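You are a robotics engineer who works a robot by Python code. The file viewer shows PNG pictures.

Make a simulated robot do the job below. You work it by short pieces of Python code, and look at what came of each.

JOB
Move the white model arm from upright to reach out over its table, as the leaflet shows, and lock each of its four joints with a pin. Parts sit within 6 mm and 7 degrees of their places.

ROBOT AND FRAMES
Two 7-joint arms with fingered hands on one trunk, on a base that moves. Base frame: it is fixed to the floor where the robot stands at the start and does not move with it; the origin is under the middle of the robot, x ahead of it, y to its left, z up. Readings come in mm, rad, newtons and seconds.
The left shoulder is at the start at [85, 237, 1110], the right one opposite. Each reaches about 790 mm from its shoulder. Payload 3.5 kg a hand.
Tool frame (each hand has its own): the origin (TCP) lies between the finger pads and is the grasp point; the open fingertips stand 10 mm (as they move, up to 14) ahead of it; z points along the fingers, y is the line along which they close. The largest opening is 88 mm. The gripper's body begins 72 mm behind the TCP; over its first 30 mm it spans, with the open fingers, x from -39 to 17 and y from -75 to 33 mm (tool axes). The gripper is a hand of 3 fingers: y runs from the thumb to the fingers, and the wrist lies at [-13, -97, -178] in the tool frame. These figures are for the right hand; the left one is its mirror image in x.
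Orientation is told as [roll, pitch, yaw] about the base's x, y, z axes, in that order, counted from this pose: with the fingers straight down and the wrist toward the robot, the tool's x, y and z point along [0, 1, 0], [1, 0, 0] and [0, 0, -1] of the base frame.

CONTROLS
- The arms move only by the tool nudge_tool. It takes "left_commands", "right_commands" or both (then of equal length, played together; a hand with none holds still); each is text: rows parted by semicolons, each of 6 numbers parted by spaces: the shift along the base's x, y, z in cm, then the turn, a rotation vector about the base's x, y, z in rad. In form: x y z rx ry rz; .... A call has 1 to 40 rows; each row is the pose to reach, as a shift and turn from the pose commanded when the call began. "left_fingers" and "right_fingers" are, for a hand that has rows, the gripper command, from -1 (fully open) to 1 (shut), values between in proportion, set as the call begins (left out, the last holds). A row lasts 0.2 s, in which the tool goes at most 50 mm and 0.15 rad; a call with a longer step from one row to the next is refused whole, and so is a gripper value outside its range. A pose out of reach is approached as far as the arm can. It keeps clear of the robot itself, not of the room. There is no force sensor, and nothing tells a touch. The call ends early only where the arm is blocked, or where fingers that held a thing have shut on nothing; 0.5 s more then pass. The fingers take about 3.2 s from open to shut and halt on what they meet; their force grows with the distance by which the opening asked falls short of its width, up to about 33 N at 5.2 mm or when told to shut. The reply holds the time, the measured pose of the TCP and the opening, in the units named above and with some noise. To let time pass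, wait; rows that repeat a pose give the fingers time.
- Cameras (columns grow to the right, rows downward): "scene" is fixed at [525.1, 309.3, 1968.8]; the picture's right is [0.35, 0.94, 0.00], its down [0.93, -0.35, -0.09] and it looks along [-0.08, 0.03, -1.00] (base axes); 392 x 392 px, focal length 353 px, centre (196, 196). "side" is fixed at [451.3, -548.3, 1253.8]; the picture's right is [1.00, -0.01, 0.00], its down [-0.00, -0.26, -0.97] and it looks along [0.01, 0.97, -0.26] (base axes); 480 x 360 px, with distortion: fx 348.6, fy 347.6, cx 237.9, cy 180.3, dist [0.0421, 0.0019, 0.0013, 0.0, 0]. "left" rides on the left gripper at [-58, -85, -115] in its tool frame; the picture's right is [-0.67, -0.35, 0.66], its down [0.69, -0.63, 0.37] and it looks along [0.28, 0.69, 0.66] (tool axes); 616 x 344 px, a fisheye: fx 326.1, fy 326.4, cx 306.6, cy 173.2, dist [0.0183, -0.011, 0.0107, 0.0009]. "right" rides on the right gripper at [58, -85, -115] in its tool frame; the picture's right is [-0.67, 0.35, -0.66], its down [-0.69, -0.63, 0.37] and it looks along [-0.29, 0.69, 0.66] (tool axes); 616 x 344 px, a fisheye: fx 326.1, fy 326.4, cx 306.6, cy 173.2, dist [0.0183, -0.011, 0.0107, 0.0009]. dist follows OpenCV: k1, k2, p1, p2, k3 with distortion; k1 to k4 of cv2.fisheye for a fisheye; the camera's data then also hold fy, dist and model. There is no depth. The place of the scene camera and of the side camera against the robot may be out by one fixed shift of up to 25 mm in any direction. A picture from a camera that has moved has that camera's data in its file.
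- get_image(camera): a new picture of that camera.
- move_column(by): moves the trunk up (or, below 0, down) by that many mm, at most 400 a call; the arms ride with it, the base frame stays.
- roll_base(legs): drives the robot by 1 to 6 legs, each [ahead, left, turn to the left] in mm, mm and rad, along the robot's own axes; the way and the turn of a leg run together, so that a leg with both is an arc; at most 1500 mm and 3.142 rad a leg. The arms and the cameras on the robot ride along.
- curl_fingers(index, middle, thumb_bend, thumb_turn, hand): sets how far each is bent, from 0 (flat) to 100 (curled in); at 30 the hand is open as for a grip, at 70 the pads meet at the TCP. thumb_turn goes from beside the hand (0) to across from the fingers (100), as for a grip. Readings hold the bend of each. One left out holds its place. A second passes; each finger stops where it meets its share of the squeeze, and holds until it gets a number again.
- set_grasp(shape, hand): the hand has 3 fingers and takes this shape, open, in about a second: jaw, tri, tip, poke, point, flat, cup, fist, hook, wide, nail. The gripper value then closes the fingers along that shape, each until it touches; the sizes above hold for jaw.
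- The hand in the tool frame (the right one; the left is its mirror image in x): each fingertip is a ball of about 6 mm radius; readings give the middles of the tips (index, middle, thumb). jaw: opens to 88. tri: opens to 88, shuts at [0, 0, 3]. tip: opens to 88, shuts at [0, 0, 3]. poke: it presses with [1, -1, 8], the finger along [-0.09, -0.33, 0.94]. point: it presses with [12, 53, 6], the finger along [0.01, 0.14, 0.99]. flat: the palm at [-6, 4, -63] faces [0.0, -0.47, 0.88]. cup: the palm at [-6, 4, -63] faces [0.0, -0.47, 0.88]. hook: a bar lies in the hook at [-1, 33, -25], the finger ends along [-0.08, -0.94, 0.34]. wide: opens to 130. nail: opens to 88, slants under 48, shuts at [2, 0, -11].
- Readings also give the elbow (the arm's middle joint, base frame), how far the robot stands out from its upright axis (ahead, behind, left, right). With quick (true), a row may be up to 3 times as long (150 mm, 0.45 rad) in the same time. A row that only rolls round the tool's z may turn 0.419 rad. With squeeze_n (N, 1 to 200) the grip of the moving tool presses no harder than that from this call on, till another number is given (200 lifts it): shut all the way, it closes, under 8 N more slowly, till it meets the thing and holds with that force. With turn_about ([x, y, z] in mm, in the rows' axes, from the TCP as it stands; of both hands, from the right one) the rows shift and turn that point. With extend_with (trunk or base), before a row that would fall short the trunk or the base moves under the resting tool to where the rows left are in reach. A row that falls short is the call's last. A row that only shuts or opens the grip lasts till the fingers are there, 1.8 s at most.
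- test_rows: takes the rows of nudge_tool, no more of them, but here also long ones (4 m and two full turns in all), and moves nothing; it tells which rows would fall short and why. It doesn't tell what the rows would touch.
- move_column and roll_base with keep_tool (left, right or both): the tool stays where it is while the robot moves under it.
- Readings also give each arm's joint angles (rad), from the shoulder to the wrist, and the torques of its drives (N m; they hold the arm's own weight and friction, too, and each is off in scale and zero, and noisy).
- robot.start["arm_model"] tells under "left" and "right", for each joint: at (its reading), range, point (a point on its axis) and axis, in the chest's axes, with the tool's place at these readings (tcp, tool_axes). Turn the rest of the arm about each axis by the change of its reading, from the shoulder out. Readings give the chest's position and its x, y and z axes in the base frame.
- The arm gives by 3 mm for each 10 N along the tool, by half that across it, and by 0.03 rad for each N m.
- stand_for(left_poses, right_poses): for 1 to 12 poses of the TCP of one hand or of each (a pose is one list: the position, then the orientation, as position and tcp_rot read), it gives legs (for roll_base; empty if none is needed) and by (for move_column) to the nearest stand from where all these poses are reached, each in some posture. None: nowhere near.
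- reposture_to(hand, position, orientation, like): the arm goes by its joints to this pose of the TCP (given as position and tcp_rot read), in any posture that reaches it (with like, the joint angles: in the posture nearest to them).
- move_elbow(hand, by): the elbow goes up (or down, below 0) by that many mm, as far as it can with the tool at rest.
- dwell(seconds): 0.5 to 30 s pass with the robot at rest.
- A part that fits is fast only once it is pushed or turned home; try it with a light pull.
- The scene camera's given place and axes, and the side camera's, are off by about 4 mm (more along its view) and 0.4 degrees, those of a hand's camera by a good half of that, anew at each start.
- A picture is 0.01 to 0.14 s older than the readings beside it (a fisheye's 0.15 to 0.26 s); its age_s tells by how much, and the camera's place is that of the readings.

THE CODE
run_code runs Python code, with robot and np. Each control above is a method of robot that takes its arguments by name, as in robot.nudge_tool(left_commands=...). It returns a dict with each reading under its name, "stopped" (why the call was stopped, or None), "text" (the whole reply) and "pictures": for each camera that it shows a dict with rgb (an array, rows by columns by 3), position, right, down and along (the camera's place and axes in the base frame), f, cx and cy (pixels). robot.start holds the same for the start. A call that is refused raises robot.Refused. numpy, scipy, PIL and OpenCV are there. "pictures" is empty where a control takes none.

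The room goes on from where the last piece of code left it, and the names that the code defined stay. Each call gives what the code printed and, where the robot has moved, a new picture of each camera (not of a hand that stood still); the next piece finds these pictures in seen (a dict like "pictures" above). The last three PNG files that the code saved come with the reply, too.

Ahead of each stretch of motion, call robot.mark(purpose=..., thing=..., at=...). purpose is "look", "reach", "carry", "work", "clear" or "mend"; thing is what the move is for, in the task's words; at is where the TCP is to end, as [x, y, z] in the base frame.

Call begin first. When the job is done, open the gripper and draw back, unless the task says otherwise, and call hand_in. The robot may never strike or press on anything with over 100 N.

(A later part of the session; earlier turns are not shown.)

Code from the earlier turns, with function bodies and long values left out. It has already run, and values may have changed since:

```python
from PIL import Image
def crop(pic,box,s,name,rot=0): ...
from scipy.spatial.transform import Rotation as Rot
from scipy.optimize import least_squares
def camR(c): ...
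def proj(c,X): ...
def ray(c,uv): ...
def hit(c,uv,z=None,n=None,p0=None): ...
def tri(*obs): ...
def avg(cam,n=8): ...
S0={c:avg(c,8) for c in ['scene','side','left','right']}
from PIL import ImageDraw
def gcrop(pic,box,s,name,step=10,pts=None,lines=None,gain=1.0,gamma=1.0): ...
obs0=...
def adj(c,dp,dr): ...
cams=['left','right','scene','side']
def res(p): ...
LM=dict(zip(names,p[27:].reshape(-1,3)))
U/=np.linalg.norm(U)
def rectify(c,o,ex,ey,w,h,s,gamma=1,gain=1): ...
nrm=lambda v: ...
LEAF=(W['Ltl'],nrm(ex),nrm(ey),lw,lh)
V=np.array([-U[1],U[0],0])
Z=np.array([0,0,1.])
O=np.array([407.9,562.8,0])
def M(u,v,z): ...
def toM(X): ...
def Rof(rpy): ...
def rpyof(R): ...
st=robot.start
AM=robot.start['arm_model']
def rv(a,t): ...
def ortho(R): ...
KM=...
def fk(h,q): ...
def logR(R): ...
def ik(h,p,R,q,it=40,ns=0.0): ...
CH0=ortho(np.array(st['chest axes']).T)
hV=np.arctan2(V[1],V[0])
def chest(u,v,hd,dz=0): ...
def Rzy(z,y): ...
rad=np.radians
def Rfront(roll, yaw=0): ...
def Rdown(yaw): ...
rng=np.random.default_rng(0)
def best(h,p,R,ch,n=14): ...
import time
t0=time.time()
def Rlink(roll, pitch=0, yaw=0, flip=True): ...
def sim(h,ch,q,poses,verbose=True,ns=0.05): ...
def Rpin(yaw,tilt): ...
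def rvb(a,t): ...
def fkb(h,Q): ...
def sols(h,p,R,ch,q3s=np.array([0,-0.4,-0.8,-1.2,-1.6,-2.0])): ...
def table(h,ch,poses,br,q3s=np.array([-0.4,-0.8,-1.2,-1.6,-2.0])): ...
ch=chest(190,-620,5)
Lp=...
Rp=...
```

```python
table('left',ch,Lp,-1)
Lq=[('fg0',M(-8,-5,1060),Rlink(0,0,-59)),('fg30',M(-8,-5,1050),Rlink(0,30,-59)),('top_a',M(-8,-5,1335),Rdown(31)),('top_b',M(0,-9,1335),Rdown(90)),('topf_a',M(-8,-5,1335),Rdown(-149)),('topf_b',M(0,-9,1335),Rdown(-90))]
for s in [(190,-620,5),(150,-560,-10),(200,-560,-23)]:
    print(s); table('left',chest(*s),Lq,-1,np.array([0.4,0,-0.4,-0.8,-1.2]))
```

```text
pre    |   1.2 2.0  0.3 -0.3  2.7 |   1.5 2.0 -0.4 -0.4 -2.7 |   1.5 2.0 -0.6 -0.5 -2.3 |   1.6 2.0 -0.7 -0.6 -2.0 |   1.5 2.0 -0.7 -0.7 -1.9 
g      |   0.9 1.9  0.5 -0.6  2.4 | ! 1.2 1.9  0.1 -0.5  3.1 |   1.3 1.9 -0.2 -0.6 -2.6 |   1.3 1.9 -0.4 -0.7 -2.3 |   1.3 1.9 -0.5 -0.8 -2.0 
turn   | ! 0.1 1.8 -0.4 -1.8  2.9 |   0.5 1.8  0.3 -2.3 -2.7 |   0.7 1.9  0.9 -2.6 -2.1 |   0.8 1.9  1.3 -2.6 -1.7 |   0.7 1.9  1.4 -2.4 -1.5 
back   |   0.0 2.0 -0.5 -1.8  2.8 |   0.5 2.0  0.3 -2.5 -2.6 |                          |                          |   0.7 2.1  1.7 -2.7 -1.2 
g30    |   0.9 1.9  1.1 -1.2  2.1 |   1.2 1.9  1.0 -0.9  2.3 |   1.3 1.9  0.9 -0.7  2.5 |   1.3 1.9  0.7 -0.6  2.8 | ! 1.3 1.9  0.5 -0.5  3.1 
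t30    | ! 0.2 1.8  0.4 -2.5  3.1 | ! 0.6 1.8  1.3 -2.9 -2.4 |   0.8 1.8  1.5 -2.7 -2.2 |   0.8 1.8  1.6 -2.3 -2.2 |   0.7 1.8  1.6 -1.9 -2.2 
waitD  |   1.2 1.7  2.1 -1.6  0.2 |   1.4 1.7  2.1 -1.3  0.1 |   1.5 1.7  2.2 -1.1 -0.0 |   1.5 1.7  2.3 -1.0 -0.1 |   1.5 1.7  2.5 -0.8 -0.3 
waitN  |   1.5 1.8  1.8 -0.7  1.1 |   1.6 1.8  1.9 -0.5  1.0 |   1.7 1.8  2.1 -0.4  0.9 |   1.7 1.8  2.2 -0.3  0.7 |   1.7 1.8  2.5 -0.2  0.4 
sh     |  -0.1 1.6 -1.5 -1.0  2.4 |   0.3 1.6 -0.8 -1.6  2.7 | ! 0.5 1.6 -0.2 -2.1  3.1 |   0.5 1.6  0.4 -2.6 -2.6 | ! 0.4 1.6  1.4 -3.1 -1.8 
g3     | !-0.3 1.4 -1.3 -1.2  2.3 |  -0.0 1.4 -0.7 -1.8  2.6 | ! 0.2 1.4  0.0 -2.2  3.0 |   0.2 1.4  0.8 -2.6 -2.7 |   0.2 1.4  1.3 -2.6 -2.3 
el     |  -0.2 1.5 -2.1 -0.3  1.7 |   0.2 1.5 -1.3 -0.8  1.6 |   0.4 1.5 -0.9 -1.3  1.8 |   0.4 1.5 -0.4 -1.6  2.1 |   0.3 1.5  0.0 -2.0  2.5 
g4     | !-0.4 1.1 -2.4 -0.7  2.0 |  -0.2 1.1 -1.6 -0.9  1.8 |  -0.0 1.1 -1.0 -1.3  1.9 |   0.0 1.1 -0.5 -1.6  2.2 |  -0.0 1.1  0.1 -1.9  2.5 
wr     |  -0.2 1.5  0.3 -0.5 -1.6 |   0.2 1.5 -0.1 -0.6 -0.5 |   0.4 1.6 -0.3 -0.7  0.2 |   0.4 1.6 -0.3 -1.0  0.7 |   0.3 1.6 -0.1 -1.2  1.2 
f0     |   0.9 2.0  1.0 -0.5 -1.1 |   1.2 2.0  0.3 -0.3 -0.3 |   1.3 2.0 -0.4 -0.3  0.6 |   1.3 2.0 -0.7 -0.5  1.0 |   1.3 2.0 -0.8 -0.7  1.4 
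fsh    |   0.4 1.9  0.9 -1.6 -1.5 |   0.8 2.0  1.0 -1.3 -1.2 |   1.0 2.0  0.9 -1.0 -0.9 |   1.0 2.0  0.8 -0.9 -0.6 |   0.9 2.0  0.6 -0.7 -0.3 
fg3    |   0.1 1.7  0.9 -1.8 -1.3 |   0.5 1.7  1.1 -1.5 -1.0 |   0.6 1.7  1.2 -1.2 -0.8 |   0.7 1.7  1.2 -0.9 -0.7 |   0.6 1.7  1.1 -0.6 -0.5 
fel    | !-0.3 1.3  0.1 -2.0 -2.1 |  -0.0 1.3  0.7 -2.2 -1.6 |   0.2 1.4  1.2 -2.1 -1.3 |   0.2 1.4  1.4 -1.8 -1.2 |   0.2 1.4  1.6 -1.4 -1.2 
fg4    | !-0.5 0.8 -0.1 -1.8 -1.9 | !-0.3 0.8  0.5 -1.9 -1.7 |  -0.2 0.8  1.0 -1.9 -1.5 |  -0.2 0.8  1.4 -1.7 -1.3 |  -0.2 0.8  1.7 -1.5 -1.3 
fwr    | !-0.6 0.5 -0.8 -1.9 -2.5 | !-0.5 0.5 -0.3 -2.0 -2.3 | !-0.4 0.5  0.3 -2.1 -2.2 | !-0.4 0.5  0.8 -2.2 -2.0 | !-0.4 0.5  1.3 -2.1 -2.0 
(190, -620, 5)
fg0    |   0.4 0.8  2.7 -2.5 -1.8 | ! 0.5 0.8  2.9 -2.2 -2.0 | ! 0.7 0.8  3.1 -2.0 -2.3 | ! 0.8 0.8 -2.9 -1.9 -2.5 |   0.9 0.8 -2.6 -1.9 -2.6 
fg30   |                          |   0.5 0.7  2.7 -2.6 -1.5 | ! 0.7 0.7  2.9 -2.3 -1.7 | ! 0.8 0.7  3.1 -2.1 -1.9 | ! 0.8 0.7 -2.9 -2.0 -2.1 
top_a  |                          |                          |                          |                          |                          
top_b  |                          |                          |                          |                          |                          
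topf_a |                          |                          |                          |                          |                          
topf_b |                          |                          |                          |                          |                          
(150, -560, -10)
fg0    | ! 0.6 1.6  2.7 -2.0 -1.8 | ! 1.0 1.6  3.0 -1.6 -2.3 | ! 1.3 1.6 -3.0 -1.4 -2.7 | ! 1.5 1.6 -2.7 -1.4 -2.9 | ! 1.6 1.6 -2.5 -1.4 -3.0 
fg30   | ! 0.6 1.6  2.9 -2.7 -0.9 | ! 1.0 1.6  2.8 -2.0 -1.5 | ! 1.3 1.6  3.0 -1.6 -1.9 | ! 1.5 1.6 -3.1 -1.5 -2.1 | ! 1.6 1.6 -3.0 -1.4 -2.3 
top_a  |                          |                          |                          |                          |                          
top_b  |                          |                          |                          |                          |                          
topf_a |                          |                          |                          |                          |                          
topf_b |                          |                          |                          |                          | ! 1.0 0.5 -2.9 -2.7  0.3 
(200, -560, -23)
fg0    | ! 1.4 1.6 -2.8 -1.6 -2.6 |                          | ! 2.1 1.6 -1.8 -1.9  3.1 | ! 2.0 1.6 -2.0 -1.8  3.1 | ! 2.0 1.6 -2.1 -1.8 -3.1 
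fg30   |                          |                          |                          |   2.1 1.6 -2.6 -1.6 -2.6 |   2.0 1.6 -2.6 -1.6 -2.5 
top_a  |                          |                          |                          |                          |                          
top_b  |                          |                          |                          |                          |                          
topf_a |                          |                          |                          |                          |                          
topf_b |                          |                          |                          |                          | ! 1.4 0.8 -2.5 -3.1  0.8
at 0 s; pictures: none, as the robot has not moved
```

```python
for i in range(4):
    r=robot.get_image(camera='left'); print(list(r.keys())[:6],r['pictures']['left']['position'],r['pictures']['left']['along'])
def legpath(x,legs,n=20):
    x=np.array(x,float); out=[]
    for a,l,t in legs:
        for k in range(n):
            h=x[2]+t/n/2; x=x+np.array([(a*np.cos(h)-l*np.sin(h))/n,(a*np.sin(h)+l*np.cos(h))/n,t/n]); out.append(x)
    return np.array(out)
goal=M(160,-595,0); print(goal,hV)
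x0=[0,0,0]
s=least_squares(lambda a:legpath(x0,[[a[0],a[1],hV]])[-1][:2]-goal[:2],[0,200]); one=[[*s.x,hV]]
s=least_squares(lambda a:legpath(x0,[[a[0],a[1],hV],[0,110,0]])[-1][:2]-goal[:2],[0,200]); two=[[*s.x,hV],[0,110,0]]
for legs in (one,two):
    pp=legpath(x0,legs); f=np.array([[x+490*np.cos(h)-y0*np.sin(h),y+490*np.sin(h)+y0*np.cos(h),0] for x,y,h in pp for y0 in (300,345)])
    print(np.round(legs,3),np.linalg.norm(toM(f)[:,:2],axis=1).min())
ch=chest(160,-595,0)
Lq=[('pre',M(-68,-41,1030),Rlink(0,10,-59)),('g0',M(-8,-5,1020),Rlink(0,0,-59)),('g10',M(-8,-5,1020),Rlink(0,10,-59)),('g30',M(-8,-5,1020),Rlink(0,10,-30)),('t10',M(0,-10,1020),Rlink(0,10,0)),('back',M(0,-60,1030),Rlink(0,10,0)),('wait',M(-170,-70,1000),Rlink(0,30,-30))]
table('left',ch,Lq,-1,np.array([0.8,0.5,0.2,-0.1,-0.5]))
table('right',ch,Rp,-1)
def jpath(h,q0,q1,ch,n=10):
    for k in range(n+1):
        t,R,P,A=fk(h,q0+(q1-q0)*k/n); print(toM(ch[1]@t+ch[0]).round(),'z',toM(O+100*ch[1]@R[:,2]).round(),'y',toM(O+100*ch[1]@R[:,1]).round(),'wr',toM(ch[1]@P[5]+ch[0]).round(),'el',toM(ch[1]@P[3]+ch[0]).round())
qL=sols('left',*Lq[0][1:],ch,np.array([0.4]))[(-1,0.4)][1]; print(qL); jpath('left',KM['left']['q0'],qL,ch)
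qR=sols('right',M(475,-39,950),Rpin(15,18),ch,np.array([-1.2]))[(-1,-1.2)][1]; print(qR); jpath('right',KM['right']['q0'],qR,ch)
```

```text
['stopped', 'text', 'taken', 'pictures'] [ 342.2  263.7 1241.4] [ 0.6939  0.2842 -0.6617]
['stopped', 'text', 'taken', 'pictures'] [ 342.2  263.7 1241.4] [ 0.6939  0.2842 -0.6617]
['stopped', 'text', 'taken', 'pictures'] [ 342.2  263.7 1241.4] [ 0.6939  0.2842 -0.6617]
['stopped', 'text', 'taken', 'pictures'] [ 342.2  263.7 1241.4] [ 0.6939  0.2842 -0.6617]
[-76.1805 181.6293   0.    ] 0.4043245559766307
[[-38.421 194.546   0.404]] 41.060443251382466
[[-16.183  86.05    0.404]
 [  0.    110.      0.   ]] 64.13493587741397
pre    |                          | ! 0.4 1.3  3.0 -2.8 -1.2 | ! 0.7 1.3  2.9 -2.3 -1.7 | ! 0.9 1.3  3.0 -2.0 -2.0 | ! 1.1 1.3 -3.1 -1.8 -2.3 
g0     |                          |   0.3 1.2  2.7 -2.5 -1.6 | ! 0.5 1.2  2.7 -2.2 -1.9 | ! 0.7 1.2  2.9 -1.9 -2.2 | ! 0.9 1.2  3.1 -1.7 -2.5 
g10    |                          |   0.3 1.2  2.7 -2.7 -1.4 |   0.5 1.2  2.7 -2.3 -1.7 | ! 0.7 1.2  2.8 -2.0 -2.0 | ! 0.9 1.2  3.0 -1.7 -2.3 
g30    |  -0.1 1.8  2.0 -2.5 -1.4 |   0.1 1.7  2.0 -2.0 -1.6 |   0.5 1.7  2.0 -1.6 -1.7 |   0.8 1.7  2.2 -1.1 -2.0 |   1.1 1.7  2.6 -0.7 -2.3 
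t10    | !-0.5 2.1  1.1 -2.0 -1.7 | !-0.3 2.1  1.2 -1.8 -1.6 |   0.1 2.1  1.2 -1.5 -1.4 |   0.6 2.1  1.1 -1.0 -1.1 |   1.1 2.1  0.7 -0.6 -0.6 
back   | !-0.6 2.3  1.3 -2.2 -1.6 | !-0.3 2.3  1.3 -2.0 -1.5 |   0.1 2.3  1.2 -1.6 -1.3 |   0.7 2.3  1.0 -1.1 -1.0 |   1.2 2.3  0.6 -0.7 -0.4 
wait   |                          |   0.7 1.6  2.5 -2.3 -1.2 |   1.0 1.6  2.6 -1.7 -1.6 | ! 1.3 1.6  2.8 -1.4 -2.0 | ! 1.6 1.6  3.1 -1.2 -2.3 
p1     |   0.9 1.9  1.1 -1.9  1.2 |   1.2 1.9  1.1 -1.7  1.3 |   1.3 1.9  1.2 -1.5  1.5 |   1.3 1.9  1.1 -1.3  1.5 |   1.3 1.9  1.1 -1.1  1.6 
p1y    |   1.1 1.9  1.2 -1.4  0.5 |   1.3 1.9  1.2 -1.1  0.6 |   1.4 1.9  1.2 -0.9  0.7 |   1.4 1.9  1.1 -0.8  0.8 |   1.4 1.9  1.0 -0.6  1.0 
p4     |   1.3 1.7  1.4 -1.2  0.8 |   1.5 1.7  1.4 -0.9  0.8 |   1.6 1.7  1.4 -0.8  0.9 |   1.6 1.7  1.4 -0.6  0.9 |   1.6 1.7  1.4 -0.5  0.9 
p4y    |   1.3 1.5  1.9 -1.1 -0.1 |   1.5 1.5  2.0 -0.9 -0.2 |   1.5 1.5  2.2 -0.7 -0.3 |   1.6 1.5  2.3 -0.6 -0.4 |   1.5 1.5  2.5 -0.5 -0.6 
b      | !-0.3 1.1  0.7 -1.5  0.1 |  -0.0 1.1  1.0 -1.4  0.3 |   0.1 1.1  1.2 -1.2  0.5 |   0.1 1.1  1.5 -0.9  0.6 |   0.1 1.1  1.8 -0.5  0.5 
s-45   | !-0.5 1.6  0.0 -1.4 -1.7 |   0.0 1.6  0.4 -1.5 -1.0 |   0.3 1.6  0.6 -1.5 -0.5 |   0.3 1.6  0.8 -1.3 -0.2 |   0.2 1.6  0.8 -1.1  0.2 
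e-45   |  -0.2 2.2  0.6 -2.1 -1.4 |   0.5 2.2  1.0 -1.9 -0.6 |   0.7 2.3  1.0 -1.7 -0.3 |   0.8 2.3  0.9 -1.4 -0.0 |   0.7 2.2  0.8 -1.2  0.3 
w-45   | ! 0.5 2.4  0.8 -1.6 -1.3 | ! 1.0 2.4  0.7 -1.4 -0.8 | ! 1.1 2.4  0.6 -1.3 -0.5 | ! 1.2 2.4  0.5 -1.2 -0.2 | ! 1.1 2.4  0.4 -1.2  0.1 
s0     | !-0.4 1.7  0.1 -0.6 -1.5 |   0.1 1.7 -0.2 -0.8 -0.5 |   0.3 1.7 -0.1 -1.1  0.2 |   0.4 1.7  0.0 -1.3  0.7 |   0.3 1.7  0.2 -1.4  1.2 
e0     |  -0.1 2.3  0.4 -1.2 -1.2 |   0.6 2.3  0.3 -1.2 -0.3 |   0.8 2.3  0.2 -1.3  0.3 |   0.9 2.3  0.2 -1.4  0.7 |   0.8 2.3  0.2 -1.5  1.2 
w0     |   0.6 2.3  0.4 -0.7 -0.9 | ! 1.0 2.4 -0.1 -0.7 -0.0 | ! 1.2 2.4 -0.3 -0.9  0.4 | ! 1.2 2.4 -0.4 -1.1  0.8 | ! 1.2 2.4 -0.4 -1.3  1.0 
s45    | !-0.4 1.4 -2.8 -0.2  1.7 |  -0.0 1.5 -1.4 -0.7  1.0 |   0.2 1.5 -0.9 -1.2  1.3 |   0.2 1.5 -0.4 -1.6  1.6 |   0.2 1.5  0.1 -1.9  2.1 
e45    | !-0.3 2.1  0.4 -0.4 -1.3 |   0.4 2.2 -0.7 -0.9  0.6 |   0.7 2.2 -0.5 -1.4  1.1 |   0.7 2.2 -0.2 -1.8  1.6 |   0.6 2.2  0.2 -2.2  2.1 
w45    |   0.4 2.2 -1.2 -0.2  0.7 |   0.8 2.2 -1.1 -0.8  1.2 |   1.0 2.2 -0.9 -1.2  1.5 |   1.1 2.2 -0.7 -1.6  1.7 |   1.0 2.2 -0.5 -1.9  2.0 
s90    | !-0.5 1.1 -2.3 -1.0  2.3 |  -0.2 1.1 -1.6 -1.3  2.2 |  -0.1 1.1 -0.9 -1.7  2.3 |  -0.0 1.1 -0.2 -2.1  2.7 | !-0.1 1.1  0.6 -2.5  3.1 
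e90    | !-0.7 1.9  2.6 -0.4  3.1 |   0.1 1.9 -1.3 -1.1  1.6 |   0.4 2.0 -0.7 -1.8  2.0 |   0.5 2.0  0.0 -2.5  2.6 |                          
w90    |   0.0 2.0 -2.1 -0.5  2.2 |   0.5 2.0 -1.3 -1.2  2.0 |   0.7 2.0 -0.9 -1.8  2.3 |   0.8 2.1 -0.4 -2.3  2.6 |                          
[ 0.9282  0.5061  0.4     1.295   2.9079 -2.5931 -1.3962]
[-158. -170. 1129.] z [   0.    0. -100.] y [ -0. 100.   0.] wr [-170. -268. 1306.] el [-359. -458. 1204.]
[-154. -161. 1131.] z [  -6.   -1. -100.] y [27. 96. -3.] wr [-181. -249. 1312.] el [-360. -430. 1179.]
[-152. -151. 1132.] z [-10.   1. -99.] y [53. 85. -4.] wr [-195. -229. 1314.] el [-356. -403. 1152.]
[-150. -139. 1129.] z [-11.   8. -99.] y [75. 66. -3.] wr [-211. -208. 1310.] el [-348. -378. 1124.]
[-148. -124. 1123.] z [ -7.  18. -98.] y [91. 41.  1.] wr [-228. -185. 1299.] el [-336. -356. 1095.]
[-144. -109. 1113.] z [  2.  29. -96.] y [99. 14.  6.] wr [-245. -161. 1281.] el [-320. -337. 1066.]
[-137.  -92. 1100.] z [ 17.  40. -90.] y [ 98. -15.  12.] wr [-260. -136. 1255.] el [-301. -321. 1038.]
[-126.  -76. 1085.] z [ 35.  48. -80.] y [ 90. -41.  15.] wr [-272. -112. 1220.] el [-278. -308. 1011.]
[-110.  -61. 1067.] z [ 55.  53. -65.] y [ 77. -62.  14.] wr [-278.  -88. 1178.] el [-252. -298.  985.]
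[ -91.  -49. 1049.] z [ 72.  54. -44.] y [ 63. -77.   9.] wr [-276.  -66. 1129.] el [-223. -292.  960.]
[ -68.  -41. 1030.] z [ 84.  51. -17.] y [ 52. -86.   0.] wr [-266.  -47. 1073.] el [-192. -290.  938.]
[ 1.4097  1.4605 -1.2     1.9895  1.3801 -1.303   1.045 ]
[ 203. -195. 1125.] z [  -0.    0. -100.] y [ -0. 100.   0.] wr [ 216. -292. 1303.] el [ 503. -280. 1297.]
[ 173. -222. 1105.] z [-31. -28. -91.] y [  6.  95. -31.] wr [ 234. -266. 1293.] el [ 521. -277. 1278.]
[ 140. -245. 1113.] z [-63. -47. -62.] y [  7.  76. -65.] wr [ 254. -241. 1281.] el [ 539. -276. 1260.]
[ 113. -246. 1148.] z [-88. -44. -19.] y [ -1.  42. -91.] wr [ 276. -219. 1266.] el [ 556. -278. 1242.]
[ 104. -211. 1193.] z [-97. -14.  22.] y [-22.   0. -98.] wr [ 299. -199. 1249.] el [ 573. -283. 1225.]
[ 124. -144. 1223.] z [-84.  33.  42.] y [-52. -33. -78.] wr [ 324. -182. 1230.] el [ 589. -290. 1209.]
[ 175.  -64. 1219.] z [-55.  77.  33.] y [-82. -41. -39.] wr [ 349. -167. 1210.] el [ 604. -299. 1194.]
[ 248.    1. 1176.] z [-18.  98.  -1.] y [-98. -18.   2.] wr [ 376. -156. 1189.] el [ 618. -310. 1181.]
[ 332.   30. 1103.] z [ 13.  89. -44.] y [-92.  27.  27.] wr [ 403. -149. 1167.] el [ 631. -323. 1170.]
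[ 411.   15. 1021.] z [ 29.  54. -79.] y [-65.  72.  24.] wr [ 431. -144. 1145.] el [ 643. -337. 1161.]
[475. -39. 950.] z [ 30.   8. -95.] y [-26.  97.   0.] wr [ 459. -144. 1123.] el [ 654. -352. 1154.]
at 0 s; pictures: none, as the robot has not moved
```

```python
def bm(h,p,R,ch,q3s):
    o=sols(h,p,R,ch,np.array(q3s)); c=[(v[0],k[1]) for k,v in o.items() if k[0]==-1]
    return '%5.2f(%4.1f)'%max(c) if c else '     -     '
def pre(pitch,yaw=-59,d=45,z=1030):
    R=Rlink(0,pitch,yaw); return M(-8,-5,z)-d*R[:,2],R
print('stand                  pre10       pre30       pre45     | back        fel         g4        | b           e45         w45')
for s in [(160,-595,0,0),(160,-570,0,0),(120,-595,0,0),(120,-595,0,100),(130,-580,-8,0),(130,-580,-8,100),(120,-560,0,100),(120,-560,0,160),(80,-595,-5,0),(80,-580,-5,100)]:
    ch=chest(*s); a=[0.6,0.4,0.2,0,-0.3]; b=[-0.4,-0.8,-1.2,-1.6]
    print('%-21s'%str(s),*[bm('left',*pre(pt),ch,a) for pt in (10,30,45)],'|',bm('left',M(0,-60,1060),Rlink(0,30),ch,b),bm('left',M(220,0,1020),Rfront(295),ch,b),bm('left',M(320,-10,975),Rfront(115),ch,b),'|',
      bm('right',M(-32,-36,885),Rpin(65,18),ch,b),bm('right',M(145,-90,1055),Rfront(45),ch,b),bm('right',M(268,-90,977),Rfront(45),ch,b))
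```

```text
stand                  pre10       pre30       pre45     | back        fel         g4        | b           e45         w45
(160, -595, 0, 0)      0.06( 0.2)  0.04( 0.0) -0.05(-0.3) |  0.28(-0.4)  0.68(-1.6)  0.47(-1.6) |  0.54(-1.6)  0.34(-0.8)  0.33(-0.4)
(160, -570, 0, 0)      0.05( 0.2)  0.03( 0.0) -0.05(-0.3) |  0.18(-0.4)  0.69(-1.6)  0.49(-1.6) |  0.57(-1.6)  0.27(-0.8)  0.26(-0.4)
(120, -595, 0, 0)      0.18( 0.2)  0.15( 0.0)  0.06(-0.3) |  0.27(-0.4)  0.54(-1.6)  0.32(-1.6) |  0.69(-1.6)  0.28(-0.4)  0.31(-0.4)
(120, -595, 0, 100)    0.25( 0.2)  0.29( 0.0)  0.24( 0.0) |  0.29(-0.4)  0.44(-1.6)      -      |  0.57(-1.6)  0.47(-0.8)  0.59(-0.8)
(130, -580, -8, 0)     0.10( 0.4)  0.06( 0.2) -0.02( 0.0) |  0.10(-0.4)  0.71(-1.6)  0.57(-1.6) |  0.45(-1.6)  0.36(-0.8)  0.38(-0.4)
(130, -580, -8, 100)   0.15( 0.4)  0.20( 0.2)  0.17( 0.0) |  0.11(-0.4)  0.68(-1.6)  0.39(-1.6) |  0.33(-1.6)  0.56(-0.8)  0.65(-0.8)
(120, -560, 0, 100)    0.23( 0.2)  0.27( 0.0)  0.23(-0.3) |  0.16(-0.4)  0.46(-1.6)  0.14(-1.6) |  0.61(-1.6)  0.37(-0.8)  0.50(-0.8)
(120, -560, 0, 160)    0.28( 0.2)  0.36( 0.0)  0.34( 0.0) |  0.23(-0.4)  0.39(-1.6)      -      |  0.53(-1.6)  0.55(-0.8)  0.72(-0.8)
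(80, -595, -5, 0)      0.26( 0.4)  0.23( 0.0)  0.12(-0.3) |  0.21(-0.4)  0.52(-1.6)  0.28(-1.6) |  0.69(-1.6)  0.29(-0.4)  0.38(-0.4)
(80, -580, -5, 100)    0.32( 0.2)  0.35( 0.0)  0.31( 0.0) |  0.17(-0.4)  0.43(-1.6)      -      |  0.60(-1.6)  0.44(-0.8)  0.61(-0.8)
at 0 s; pictures: none, as the robot has not moved
```

```python
goal=M(115,-590,0); x0=st['robot x, y, heading']; th=hV-rad(2)-x0[2]
s=least_squares(lambda a:legpath(x0,[[a[0],a[1],th],[0,190,0]])[-1][:2]-goal[:2],[0,50]); legs=[[round(s.x[0],1),round(s.x[1],1),round(th,3)],[0,190,0]]
legs=[[float(x) for x in l] for l in legs]
pp=legpath(x0,legs); f=np.array([[x+490*np.cos(h)-y0*np.sin(h),y+490*np.sin(h)+y0*np.cos(h),0] for x,y,h in pp for y0 in (300,345)])
cl=np.linalg.norm(toM(f)[:,:2],axis=1).min(); print(legs,cl)
L=lambda p:[round(float(x),1) for x in p]
cur=dict(st)
def upd(r):
    cur.update({k:v for k,v in r.items() if k not in('pictures',)}); 
    print('t',cur['t'],'stopped:',r.get('stopped'))
    return r
if cl>70:
    robot.mark(purpose='reach',thing='white model arm',at=L(M(-8,-5,1030)))
    r=upd(robot.roll_base(legs=legs)); print(r['text'])
```

```text
[[-12.9, 53.7, 0.374], [0.0, 190.0, 0.0]] 74.8257976903688
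t 3.3 stopped: None
t: 3.3
left_position: [191.5, 679.8, 1124.6]
left_tcp_rot: [-0.001, 0.002, 0.371]
left_opening: 87.6
left_shape: jaw
left_bend: [30.0, 30.0, 30.0, 97.0]
left_fingertips: [[-4.5, 49.8, 2.4], [9.4, 49.6, 2.8], [-1.0, -49.6, 1.3]]
left_joint angles: [1.066, 1.819, -0.258, 2.168, 2.201, -1.738, 1.36]
left_joint torques: [5.91, 6.7, 4.51, -2.42, -0.39, 0.09, 0.13]
left_elbow: [-152.3, 756.6, 1203.3]
right_position: [299.3, 333.6, 1122.9]
right_tcp_rot: [0.0, 0.003, 0.37]
right_opening: 87.7
right_shape: jaw
right_bend: [30.0, 30.0, 30.0, 97.0]
right_fingertips: [[4.7, 48.9, 2.3], [-8.9, 50.1, 3.1], [0.1, -50.4, 0.6]]
right_joint angles: [2.239, 0.974, -1.26, 2.161, -2.211, 1.97, -2.1]
right_joint torques: [8.35, 3.15, 4.12, -2.08, -0.27, -0.29, 0.03]
right_elbow: [325.0, 21.3, 1294.6]
trunk travel left (down, up): [-188.0, 266.0]
robot x, y, heading: [-92.0, 224.2, 0.37]
stands out: [491.0, 262.0, 593.0, 397.0]
chest position: [-65.2, 238.4, 1110.2]
chest axes: [[0.9156, 0.3549, -0.1891], [-0.3617, 0.9323, -0.0014], [0.1758, 0.0697, 0.982]]
at 3 s; pictures: scene, right, left, side
```

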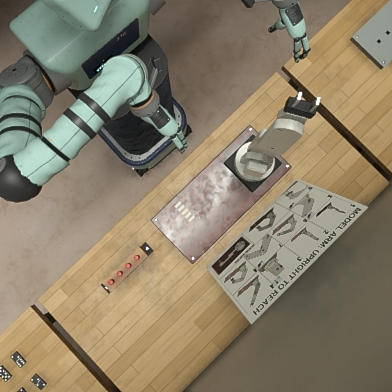

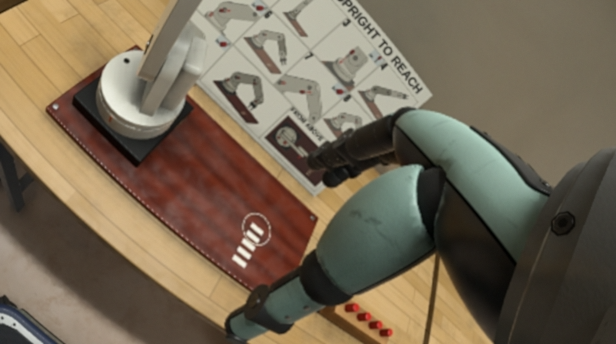

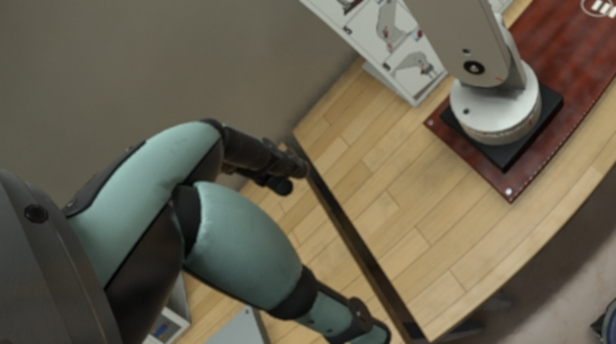

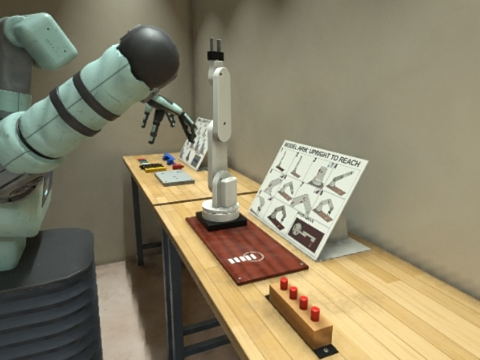

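```python
S1={c:avg(c,10) for c in cams}
gcrop(S1['left'],(410,0,580,210),7,'a.png',gamma=0.8)
gcrop(S1['right'],(40,0,220,175),7,'b.png',gamma=0.8)
gcrop(S1['side'],(190,30,255,235),7,'c.png')
```

```text
at 3 s; pictures: a.png, b.png, c.png
```

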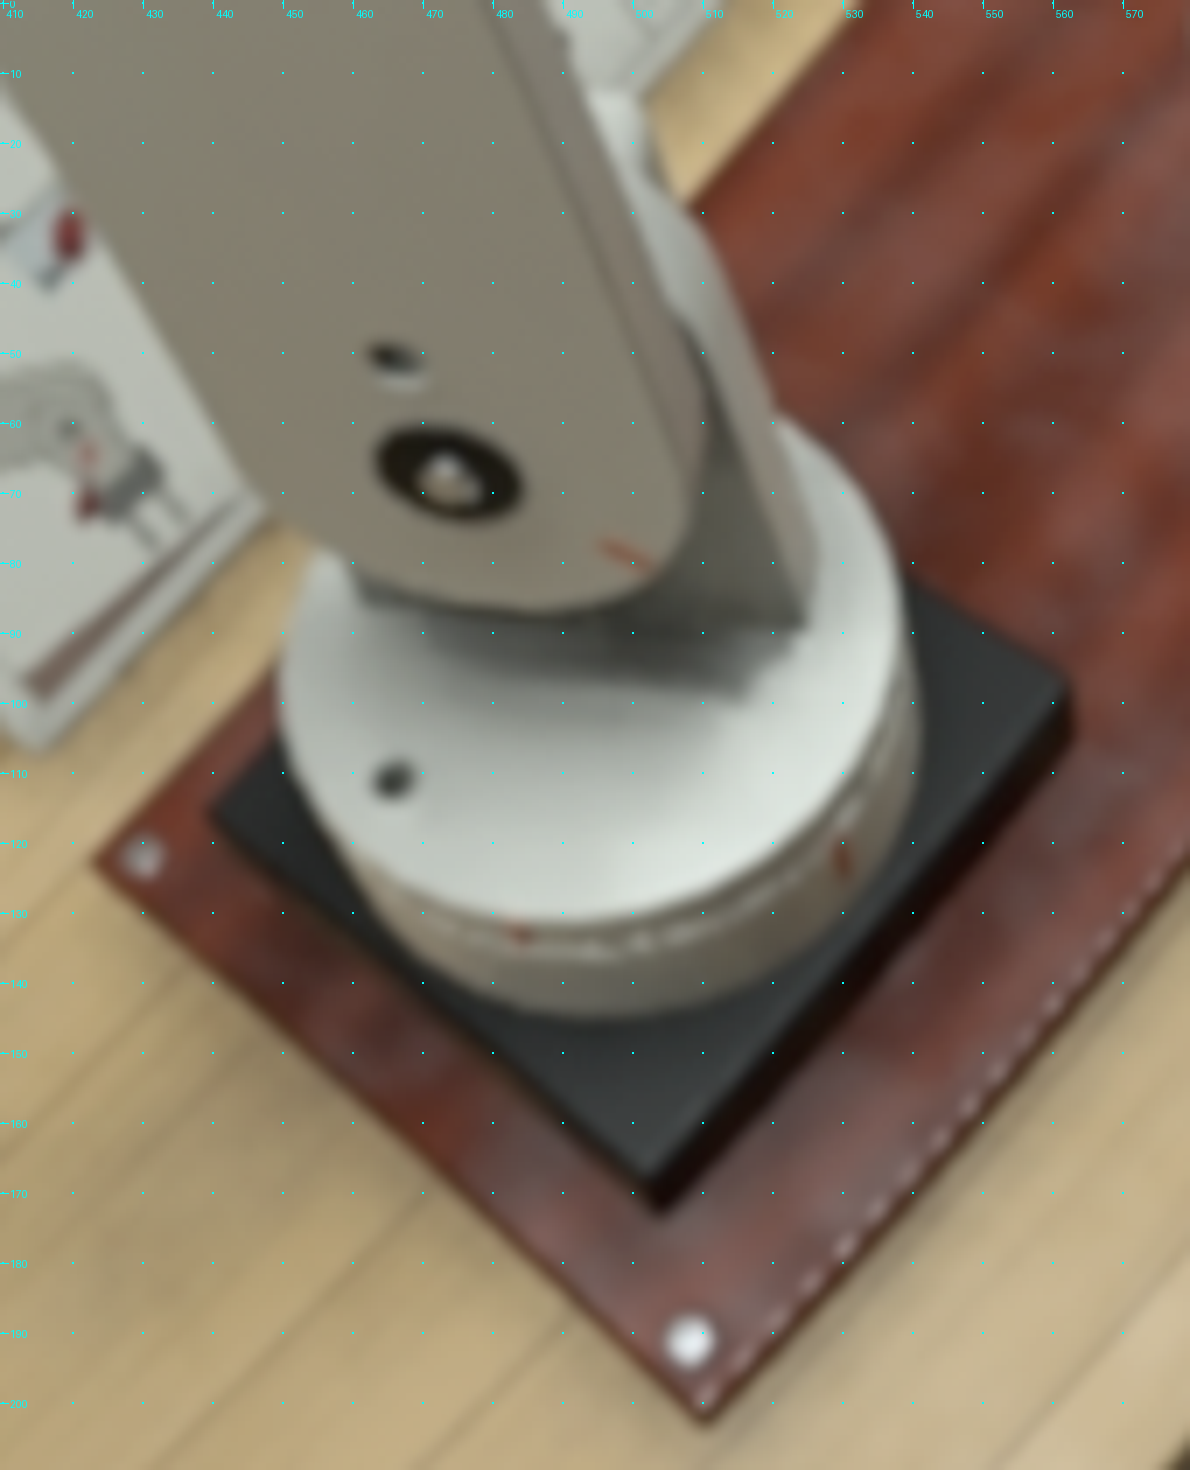

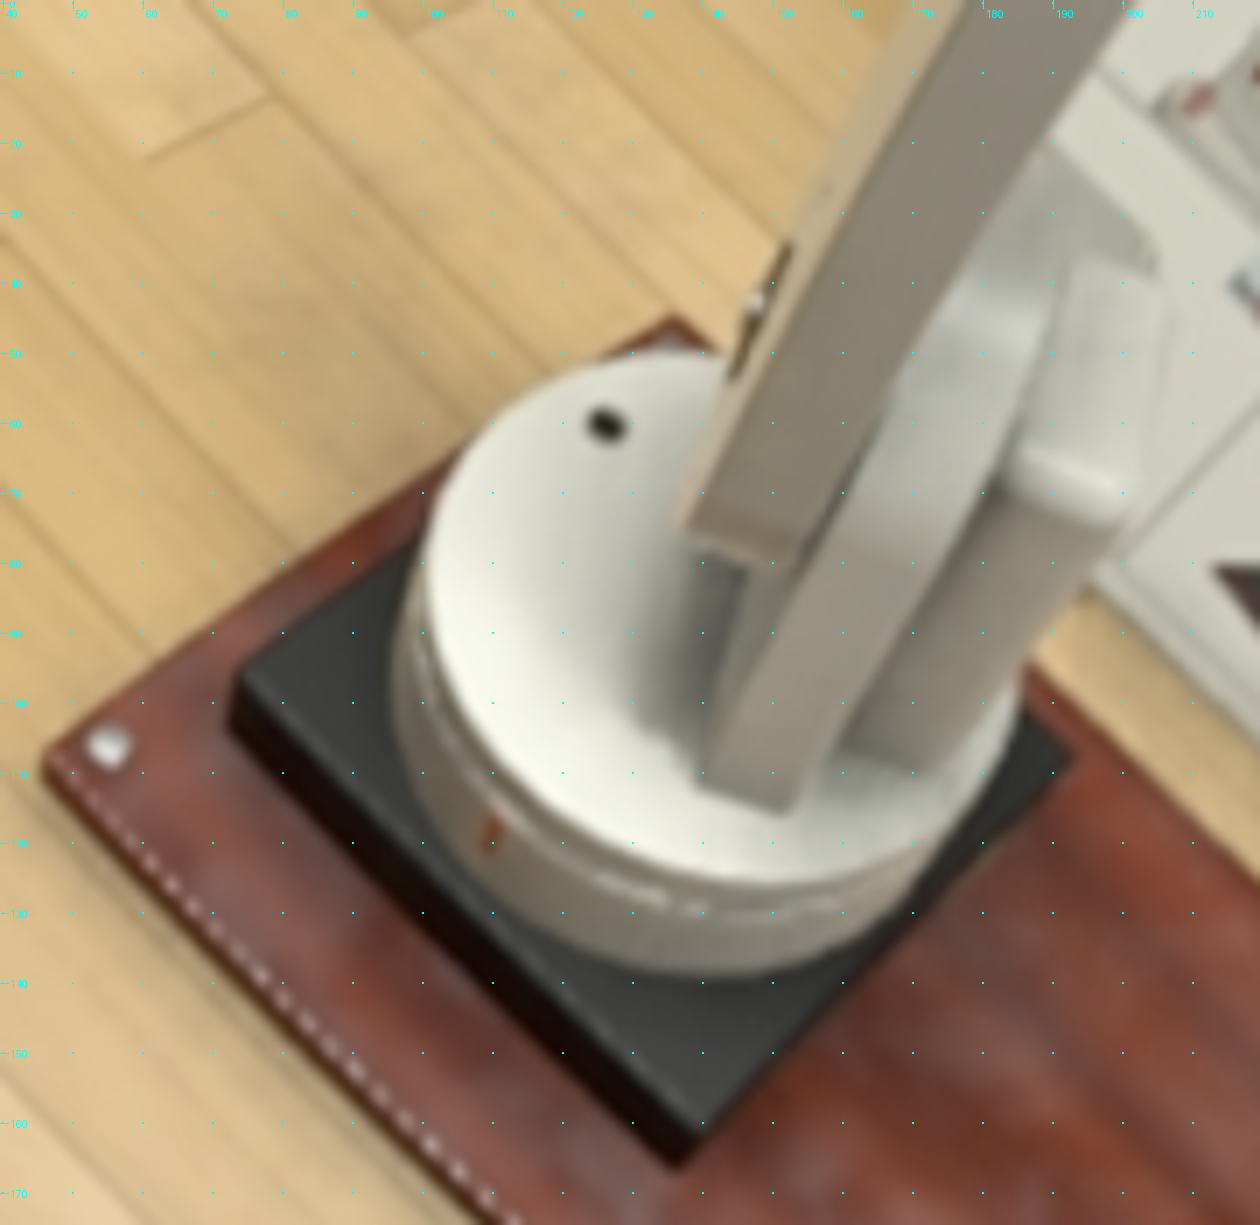

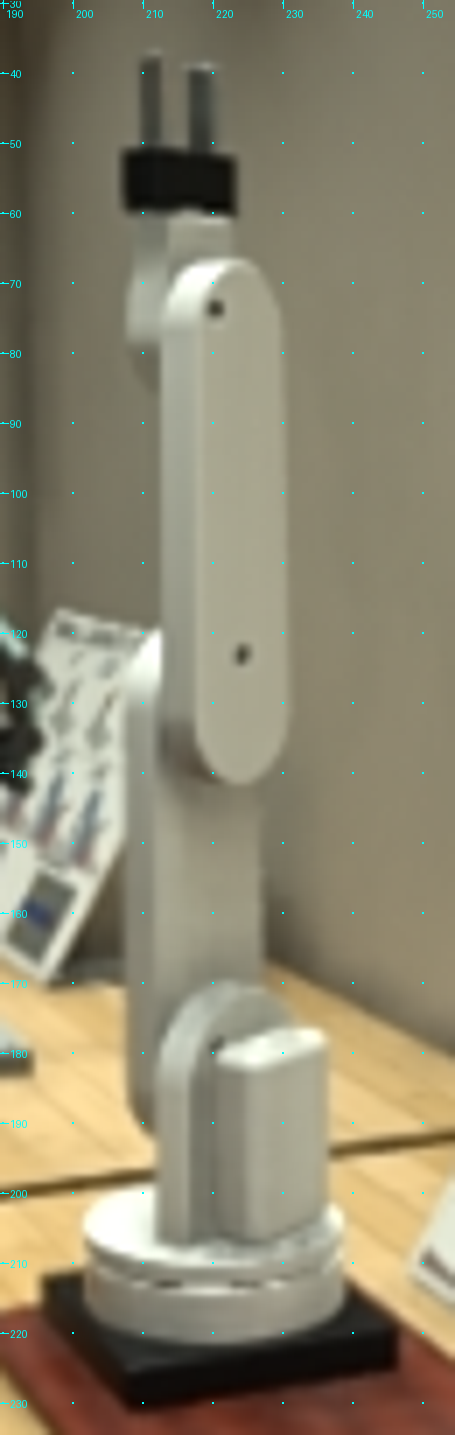

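```python
gcrop(S1['right'],(220,200,400,344),7,'a.png',gamma=0.8)
gcrop(S1['left'],(560,0,616,40),12,'b.png',gamma=0.8)
Image.fromarray(rectify(S1['right'],*LEAF,3.3)).save('c.png')
```

```text
at 3 s; pictures: a.png, b.png, c.png
```

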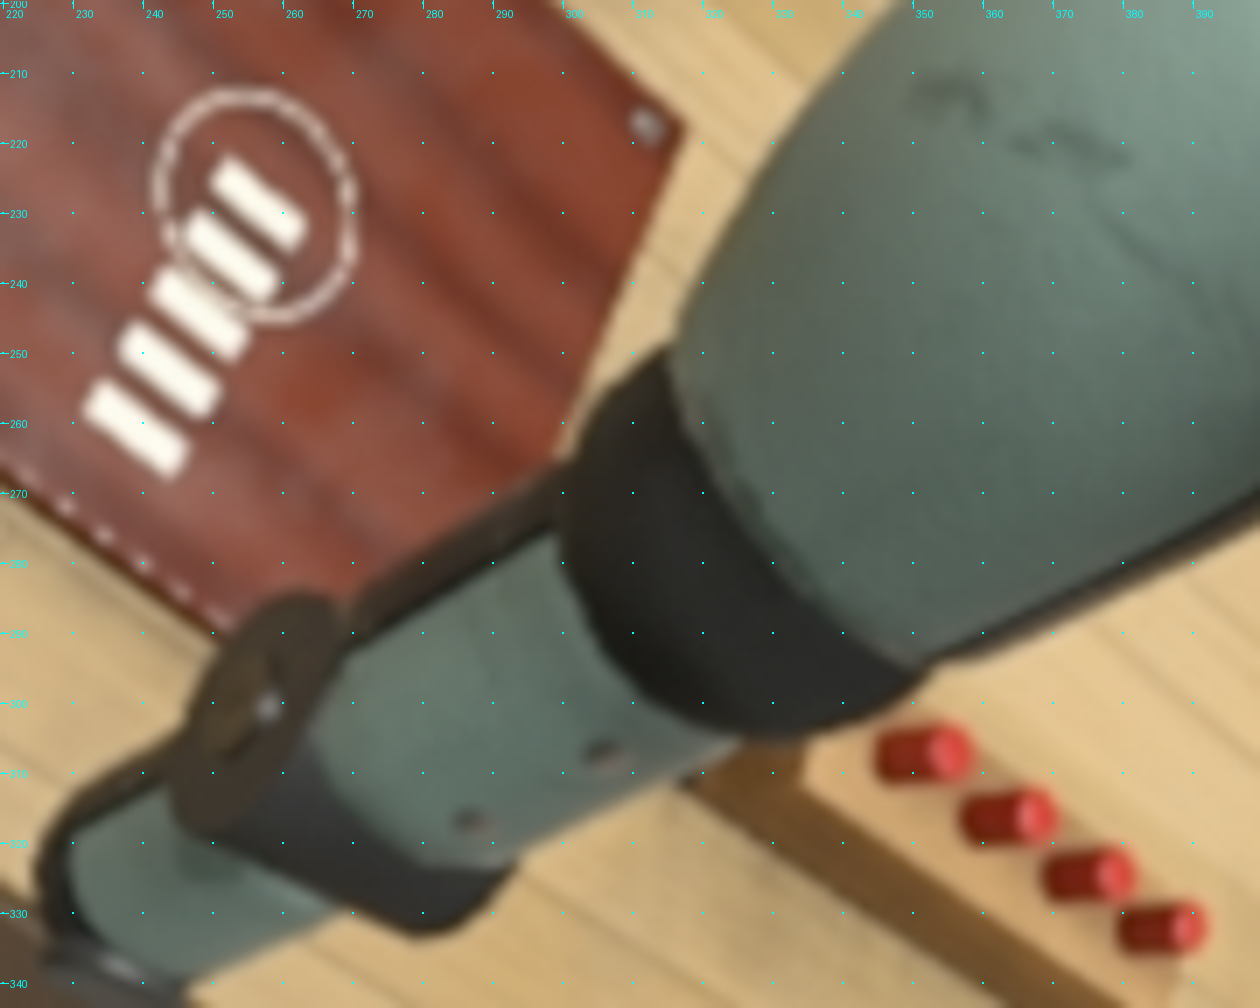

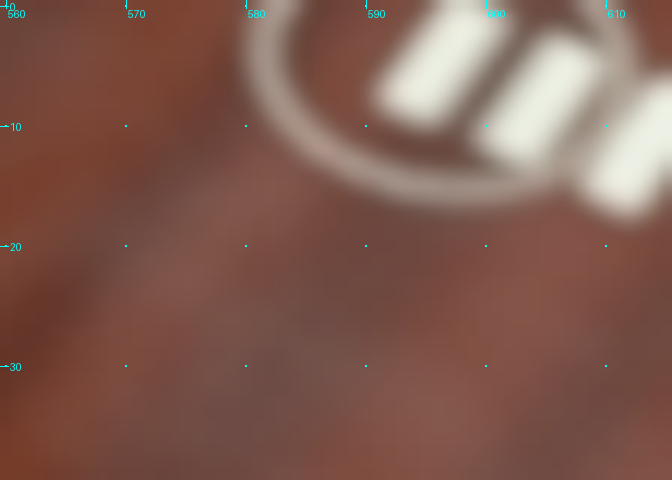

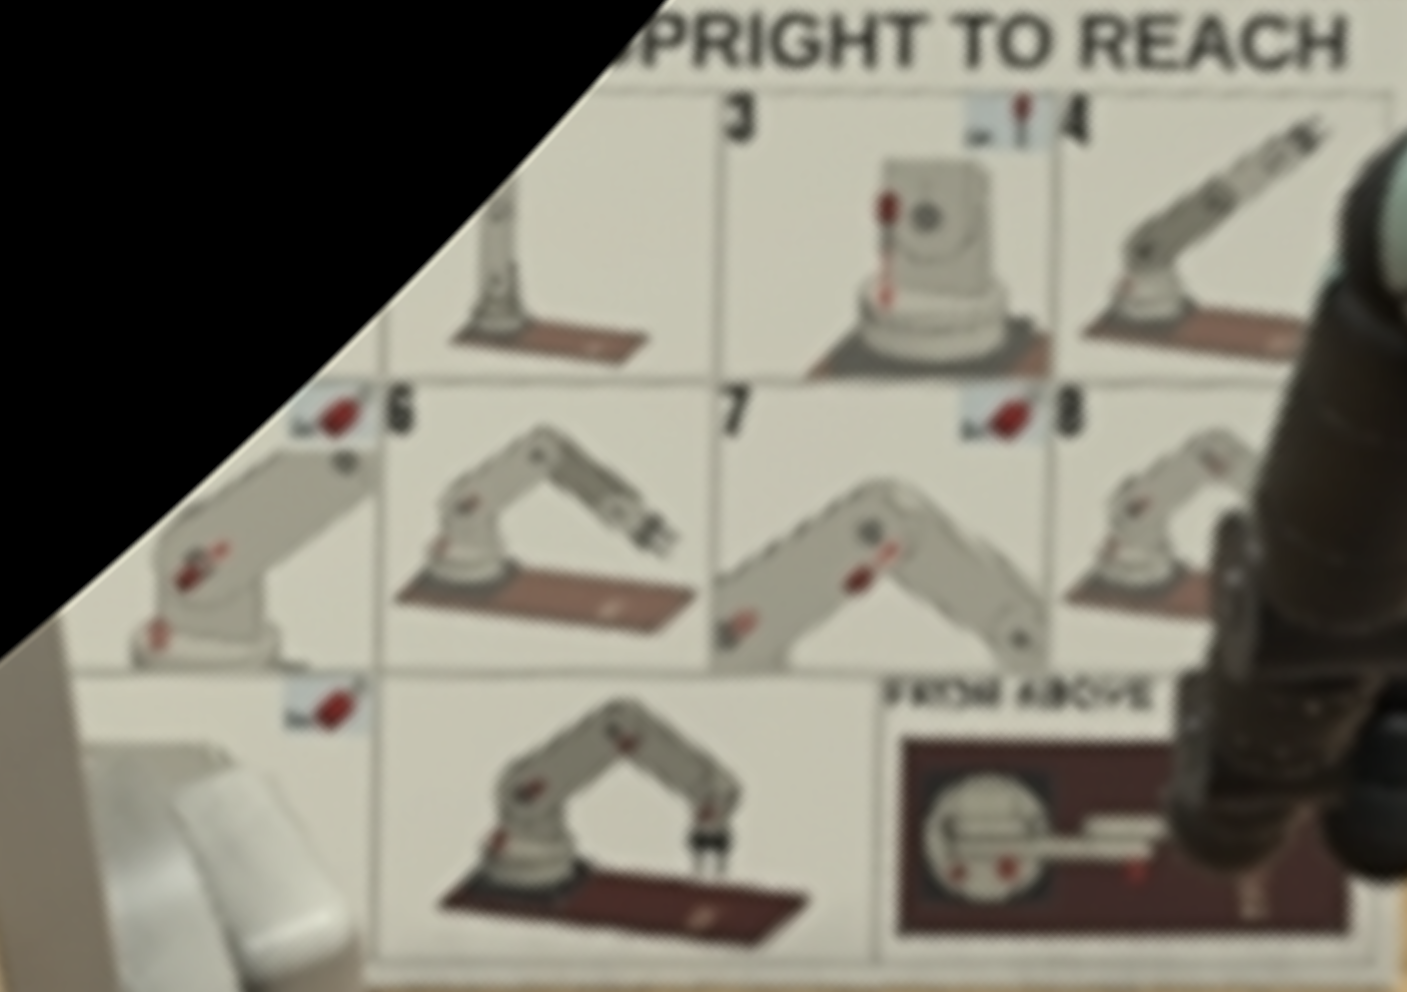

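```python
VIEWS=[]  # (camera name, picture, {landmark:uv}, before the roll?)
obs0['scene'].update({'D':(286.9,165.6),'c1':(223.3,162.6),'c2':(251.8,192),'c3':(252.5,134),'c4':(281.5,162.8),'f1':(299.3,95.5),'f2':(317.5,100.3),'wh':(279.6,129.4),'eh':(272,147.8),'sh':(250.8,158.8)})
obs0['side'].update({'c1':(207.5,225.5),'c2':(246.3,219.5),'c3':(195.5,211.7),'f1':(211.2,37.3),'f2':(218.2,39.1),'wh':(220.3,73.7),'eh':(224.1,123),'sh':(220.9,178.4)})
for c in cams: VIEWS.append((c,S0[c],obs0[c],True))
VIEWS.append(('left',S1['left'],{'C':(508.1,191.2),'D':(429.9,121.9),'bh0':(465.8,110.9),'c3':(502.1,168.4),'c1':(561.9,97.1),'c4':(439.2,115.5),'dm':(529.9,121.9),'ring':(596.4,4.1)},False))
VIEWS.append(('right',S1['right'],{'C':(55.1,106.2),'bh0':(126.2,60.2),'c3':(73.5,96.4),'c1':(139.1,161.9),'c2':(192.8,107.8),'dm':(109.6,118.5),'ring':(256.4,228.6),'bar':(238.8,260.6),'B':(311.8,217.4),'p1':(355.4,307.1),'p2':(367.6,316.2),'p3':(378.9,324.4),'p4':(389.4,331.9)},False))
def adjc(c,x):  # correction in the camera's own axes
    R=camR(c); return adj(c,R.T@x[:3],R.T@x[3:])
HE={c:np.zeros(6) for c in cams}
def BA(extra=None,verbose=True):
    global LM,HE,VC
    cnt={}
    for v in VIEWS:
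        for n in v[2]: cnt[n]=cnt.get(n,0)+1
    names=sorted(n for n in cnt if cnt[n]>1); nv=len(VIEWS); ix={n:i for i,n in enumerate(names)}
    X0=np.array([LM[n] if n in LM else tri(*[(adjc(v[1],HE[v[0]]),v[2][n]) for v in VIEWS if n in v[2]])[0] for n in names])
    ob=[([ix[n] for n in v[2] if n in ix],np.array([v[2][n] for n in v[2] if n in ix]),np.array([0.6 if n[0]=='c' or n in('dm','wh','sh') else 0.3 for n in v[2] if n in ix])) for v in VIEWS]
    def unpack(p):
        he=p[:24].reshape(4,6); sh=p[24:27]; pv=p[27:27+6*nv].reshape(-1,6); X=p[27+6*nv:].reshape(-1,3); cs=[]
        for j,v in enumerate(VIEWS):
            cc=adjc(v[1],he[cams.index(v[0])]+pv[j])
            if v[0] in('scene','side'): cc['position']=cc['position']+sh
            cs.append(cc)
        return he,sh,pv,X,cs
    def res(p):
        he,sh,pv,X,cs=unpack(p); r=[((proj(cc,X[i])-uv)/s[:,None]).ravel() for cc,(i,uv,s) in zip(cs,ob)]
        r+=[(he/np.array([[1.5]*3+[.003]*3]*2+[[3,3,5]+[.005]*3]*2)).ravel(),sh/14,(pv/np.array([.3]*3+[.001]*3)).ravel()]
        D=dict(zip(names,X))
        r.append([(D[a][2]-D[b][2])/0.2 for a,b in [('A','B'),('A','C'),('A','D'),('ring','bar'),('p1','p2'),('p1','p3'),('p1','p4'),('c1','c2'),('c1','c3'),('c1','c4')]])
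        if extra: r.append(extra(D))
        return np.concatenate(r)
    sol=least_squares(res,np.r_[np.zeros(27+6*nv),X0.ravel()],x_scale='jac',loss='soft_l1',f_scale=2)
    he,sh,pv,X,VC=unpack(sol.x); LM=dict(zip(names,X)); HE={c:he[i].copy() for i,c in enumerate(cams)}
    for c in('scene','side'): HE[c][:3]+=camR(S0[c])@sh
    if verbose:
        print('cost',sol.cost); print(he,sh)
        for v,cc,(i,uv,s),x in zip(VIEWS,VC,ob,pv): print(v[0],'rms %.2f'%np.sqrt(((proj(cc,X[i])-uv)**2).mean()),x[:3].round(1),(x[3:]*1000).round(1))
BA()
U=nrm((LM['A']-LM['C']+LM['B']-LM['D'])*[1,1,0]); V=np.cross(Z,U); O=np.mean([LM['c%d'%i] for i in(1,2,3,4)],0)*[1,1,0]; hV=np.arctan2(V[1],V[0]); print(O,np.degrees(hV))
for k in LM: print(k,toM(LM[k]))
cal=lambda name,c: adjc(c,HE[name])
def rgrid(c,org,ex,ey,xr,yr,s,name=None,step=10,gamma=0.8,gain=1,circ=(),lines=()):
    # plane picture: ex to the right, ey up
    I=Image.fromarray(rectify(c,np.array(org)+xr[0]*ex+yr[1]*ey,ex,-ey,xr[1]-xr[0],yr[1]-yr[0],s,gamma,gain)); d=ImageDraw.Draw(I)
    f=lambda x,y:((x-xr[0])*s,(yr[1]-y)*s)
    for x in np.arange(np.ceil(xr[0]/step)*step,xr[1],step):
        d.text((f(x,0)[0]-6,2),'%g'%x,fill=(0,255,255))
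        for y in np.arange(np.ceil(yr[0]/step)*step,yr[1],step):
            a,b=f(x,y); d.rectangle([a-1,b-1,a+1,b+1],fill=(0,255,255) if x and y else (255,255,0)); d.text((2,b-5),'%g'%y,fill=(0,255,255))
    for x,y,r in circ: d.ellipse([*f(x-r,y+r),*f(x+r,y-r)],outline=(255,0,255))
    for l in lines: d.line([f(*q) for q in l],fill=(255,0,255))
    if name: I.save(name)
    return I
rgrid(VC[4],M(0,0,874),U,V,(-80,80),(-80,80),7,'a.png',circ=[(0,0,61)]); rgrid(VC[5],M(0,0,874),U,V,(-80,80),(-80,80),7,'b.png',circ=[(0,0,61)])
```

```text
cost 17.772550895415414
[[-0.0031 -0.8425  0.7806 -0.0001 -0.0011 -0.0008]
 [ 0.3737  0.7417 -0.3727 -0.0006 -0.003  -0.0022]
 [-0.9052 -0.6965  2.0995 -0.0071  0.0006  0.0007]
 [ 1.3175 -0.8336  2.3819 -0.0038 -0.0029 -0.0004]] [ 6.1251 10.0148 -1.9606]
left rms 0.14 [ 0.1 -0.1 -0.1] [ 0.6  0.8 -0.5]
right rms 0.12 [-0.1 -0.1 -0.1] [ 0.2 -0.7  0.1]
scene rms 0.21 [-0. -0.  0.] [-0.2  0.   0. ]
side rms 0.18 [ 0. -0.  0.] [-0.1 -0.1 -0. ]
left rms 0.15 [-0.1  0.1  0.1] [-0.6 -0.9  0.4]
right rms 0.13 [0.1 0.1 0.1] [-0.3  0.4 -0.4]
[406.9393 560.7115   0.    ] 23.36769132550355
A [352.5 -87.1 816. ]
B [352.4  86.3 816. ]
C [-79.6 -87.1 816. ]
D [-79.6  86.4 816. ]
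H1 [437.  -40.3 808.3]
bar [266.9 -72.9 815.5]
bh0 [-46.    7.1 880. ]
c1 [ 65.9 -66.1 836.3]
c2 [ 65.8  66.2 836.3]
c3 [-65.9 -66.5 836.3]
c4 [-65.8  66.4 836.3]
dm [ -0.3 -62.9 859.5]
eh [  15.5   11.7 1144.5]
f1 [  -3.5  -17.7 1390.8]
f2 [ -20.2    9.4 1389.3]
p1 [472.8 -40.4 866.2]
p2 [508.5 -40.3 866.2]
p3 [543.9 -40.3 866.1]
p4 [579.5 -40.3 866.2]
ring [267.   -9.1 815.5]
sh [ 28.3  -7.9 972.4]
wh [  24.3   -2.6 1289.5]
at 3 s; pictures: a.png, b.png
```

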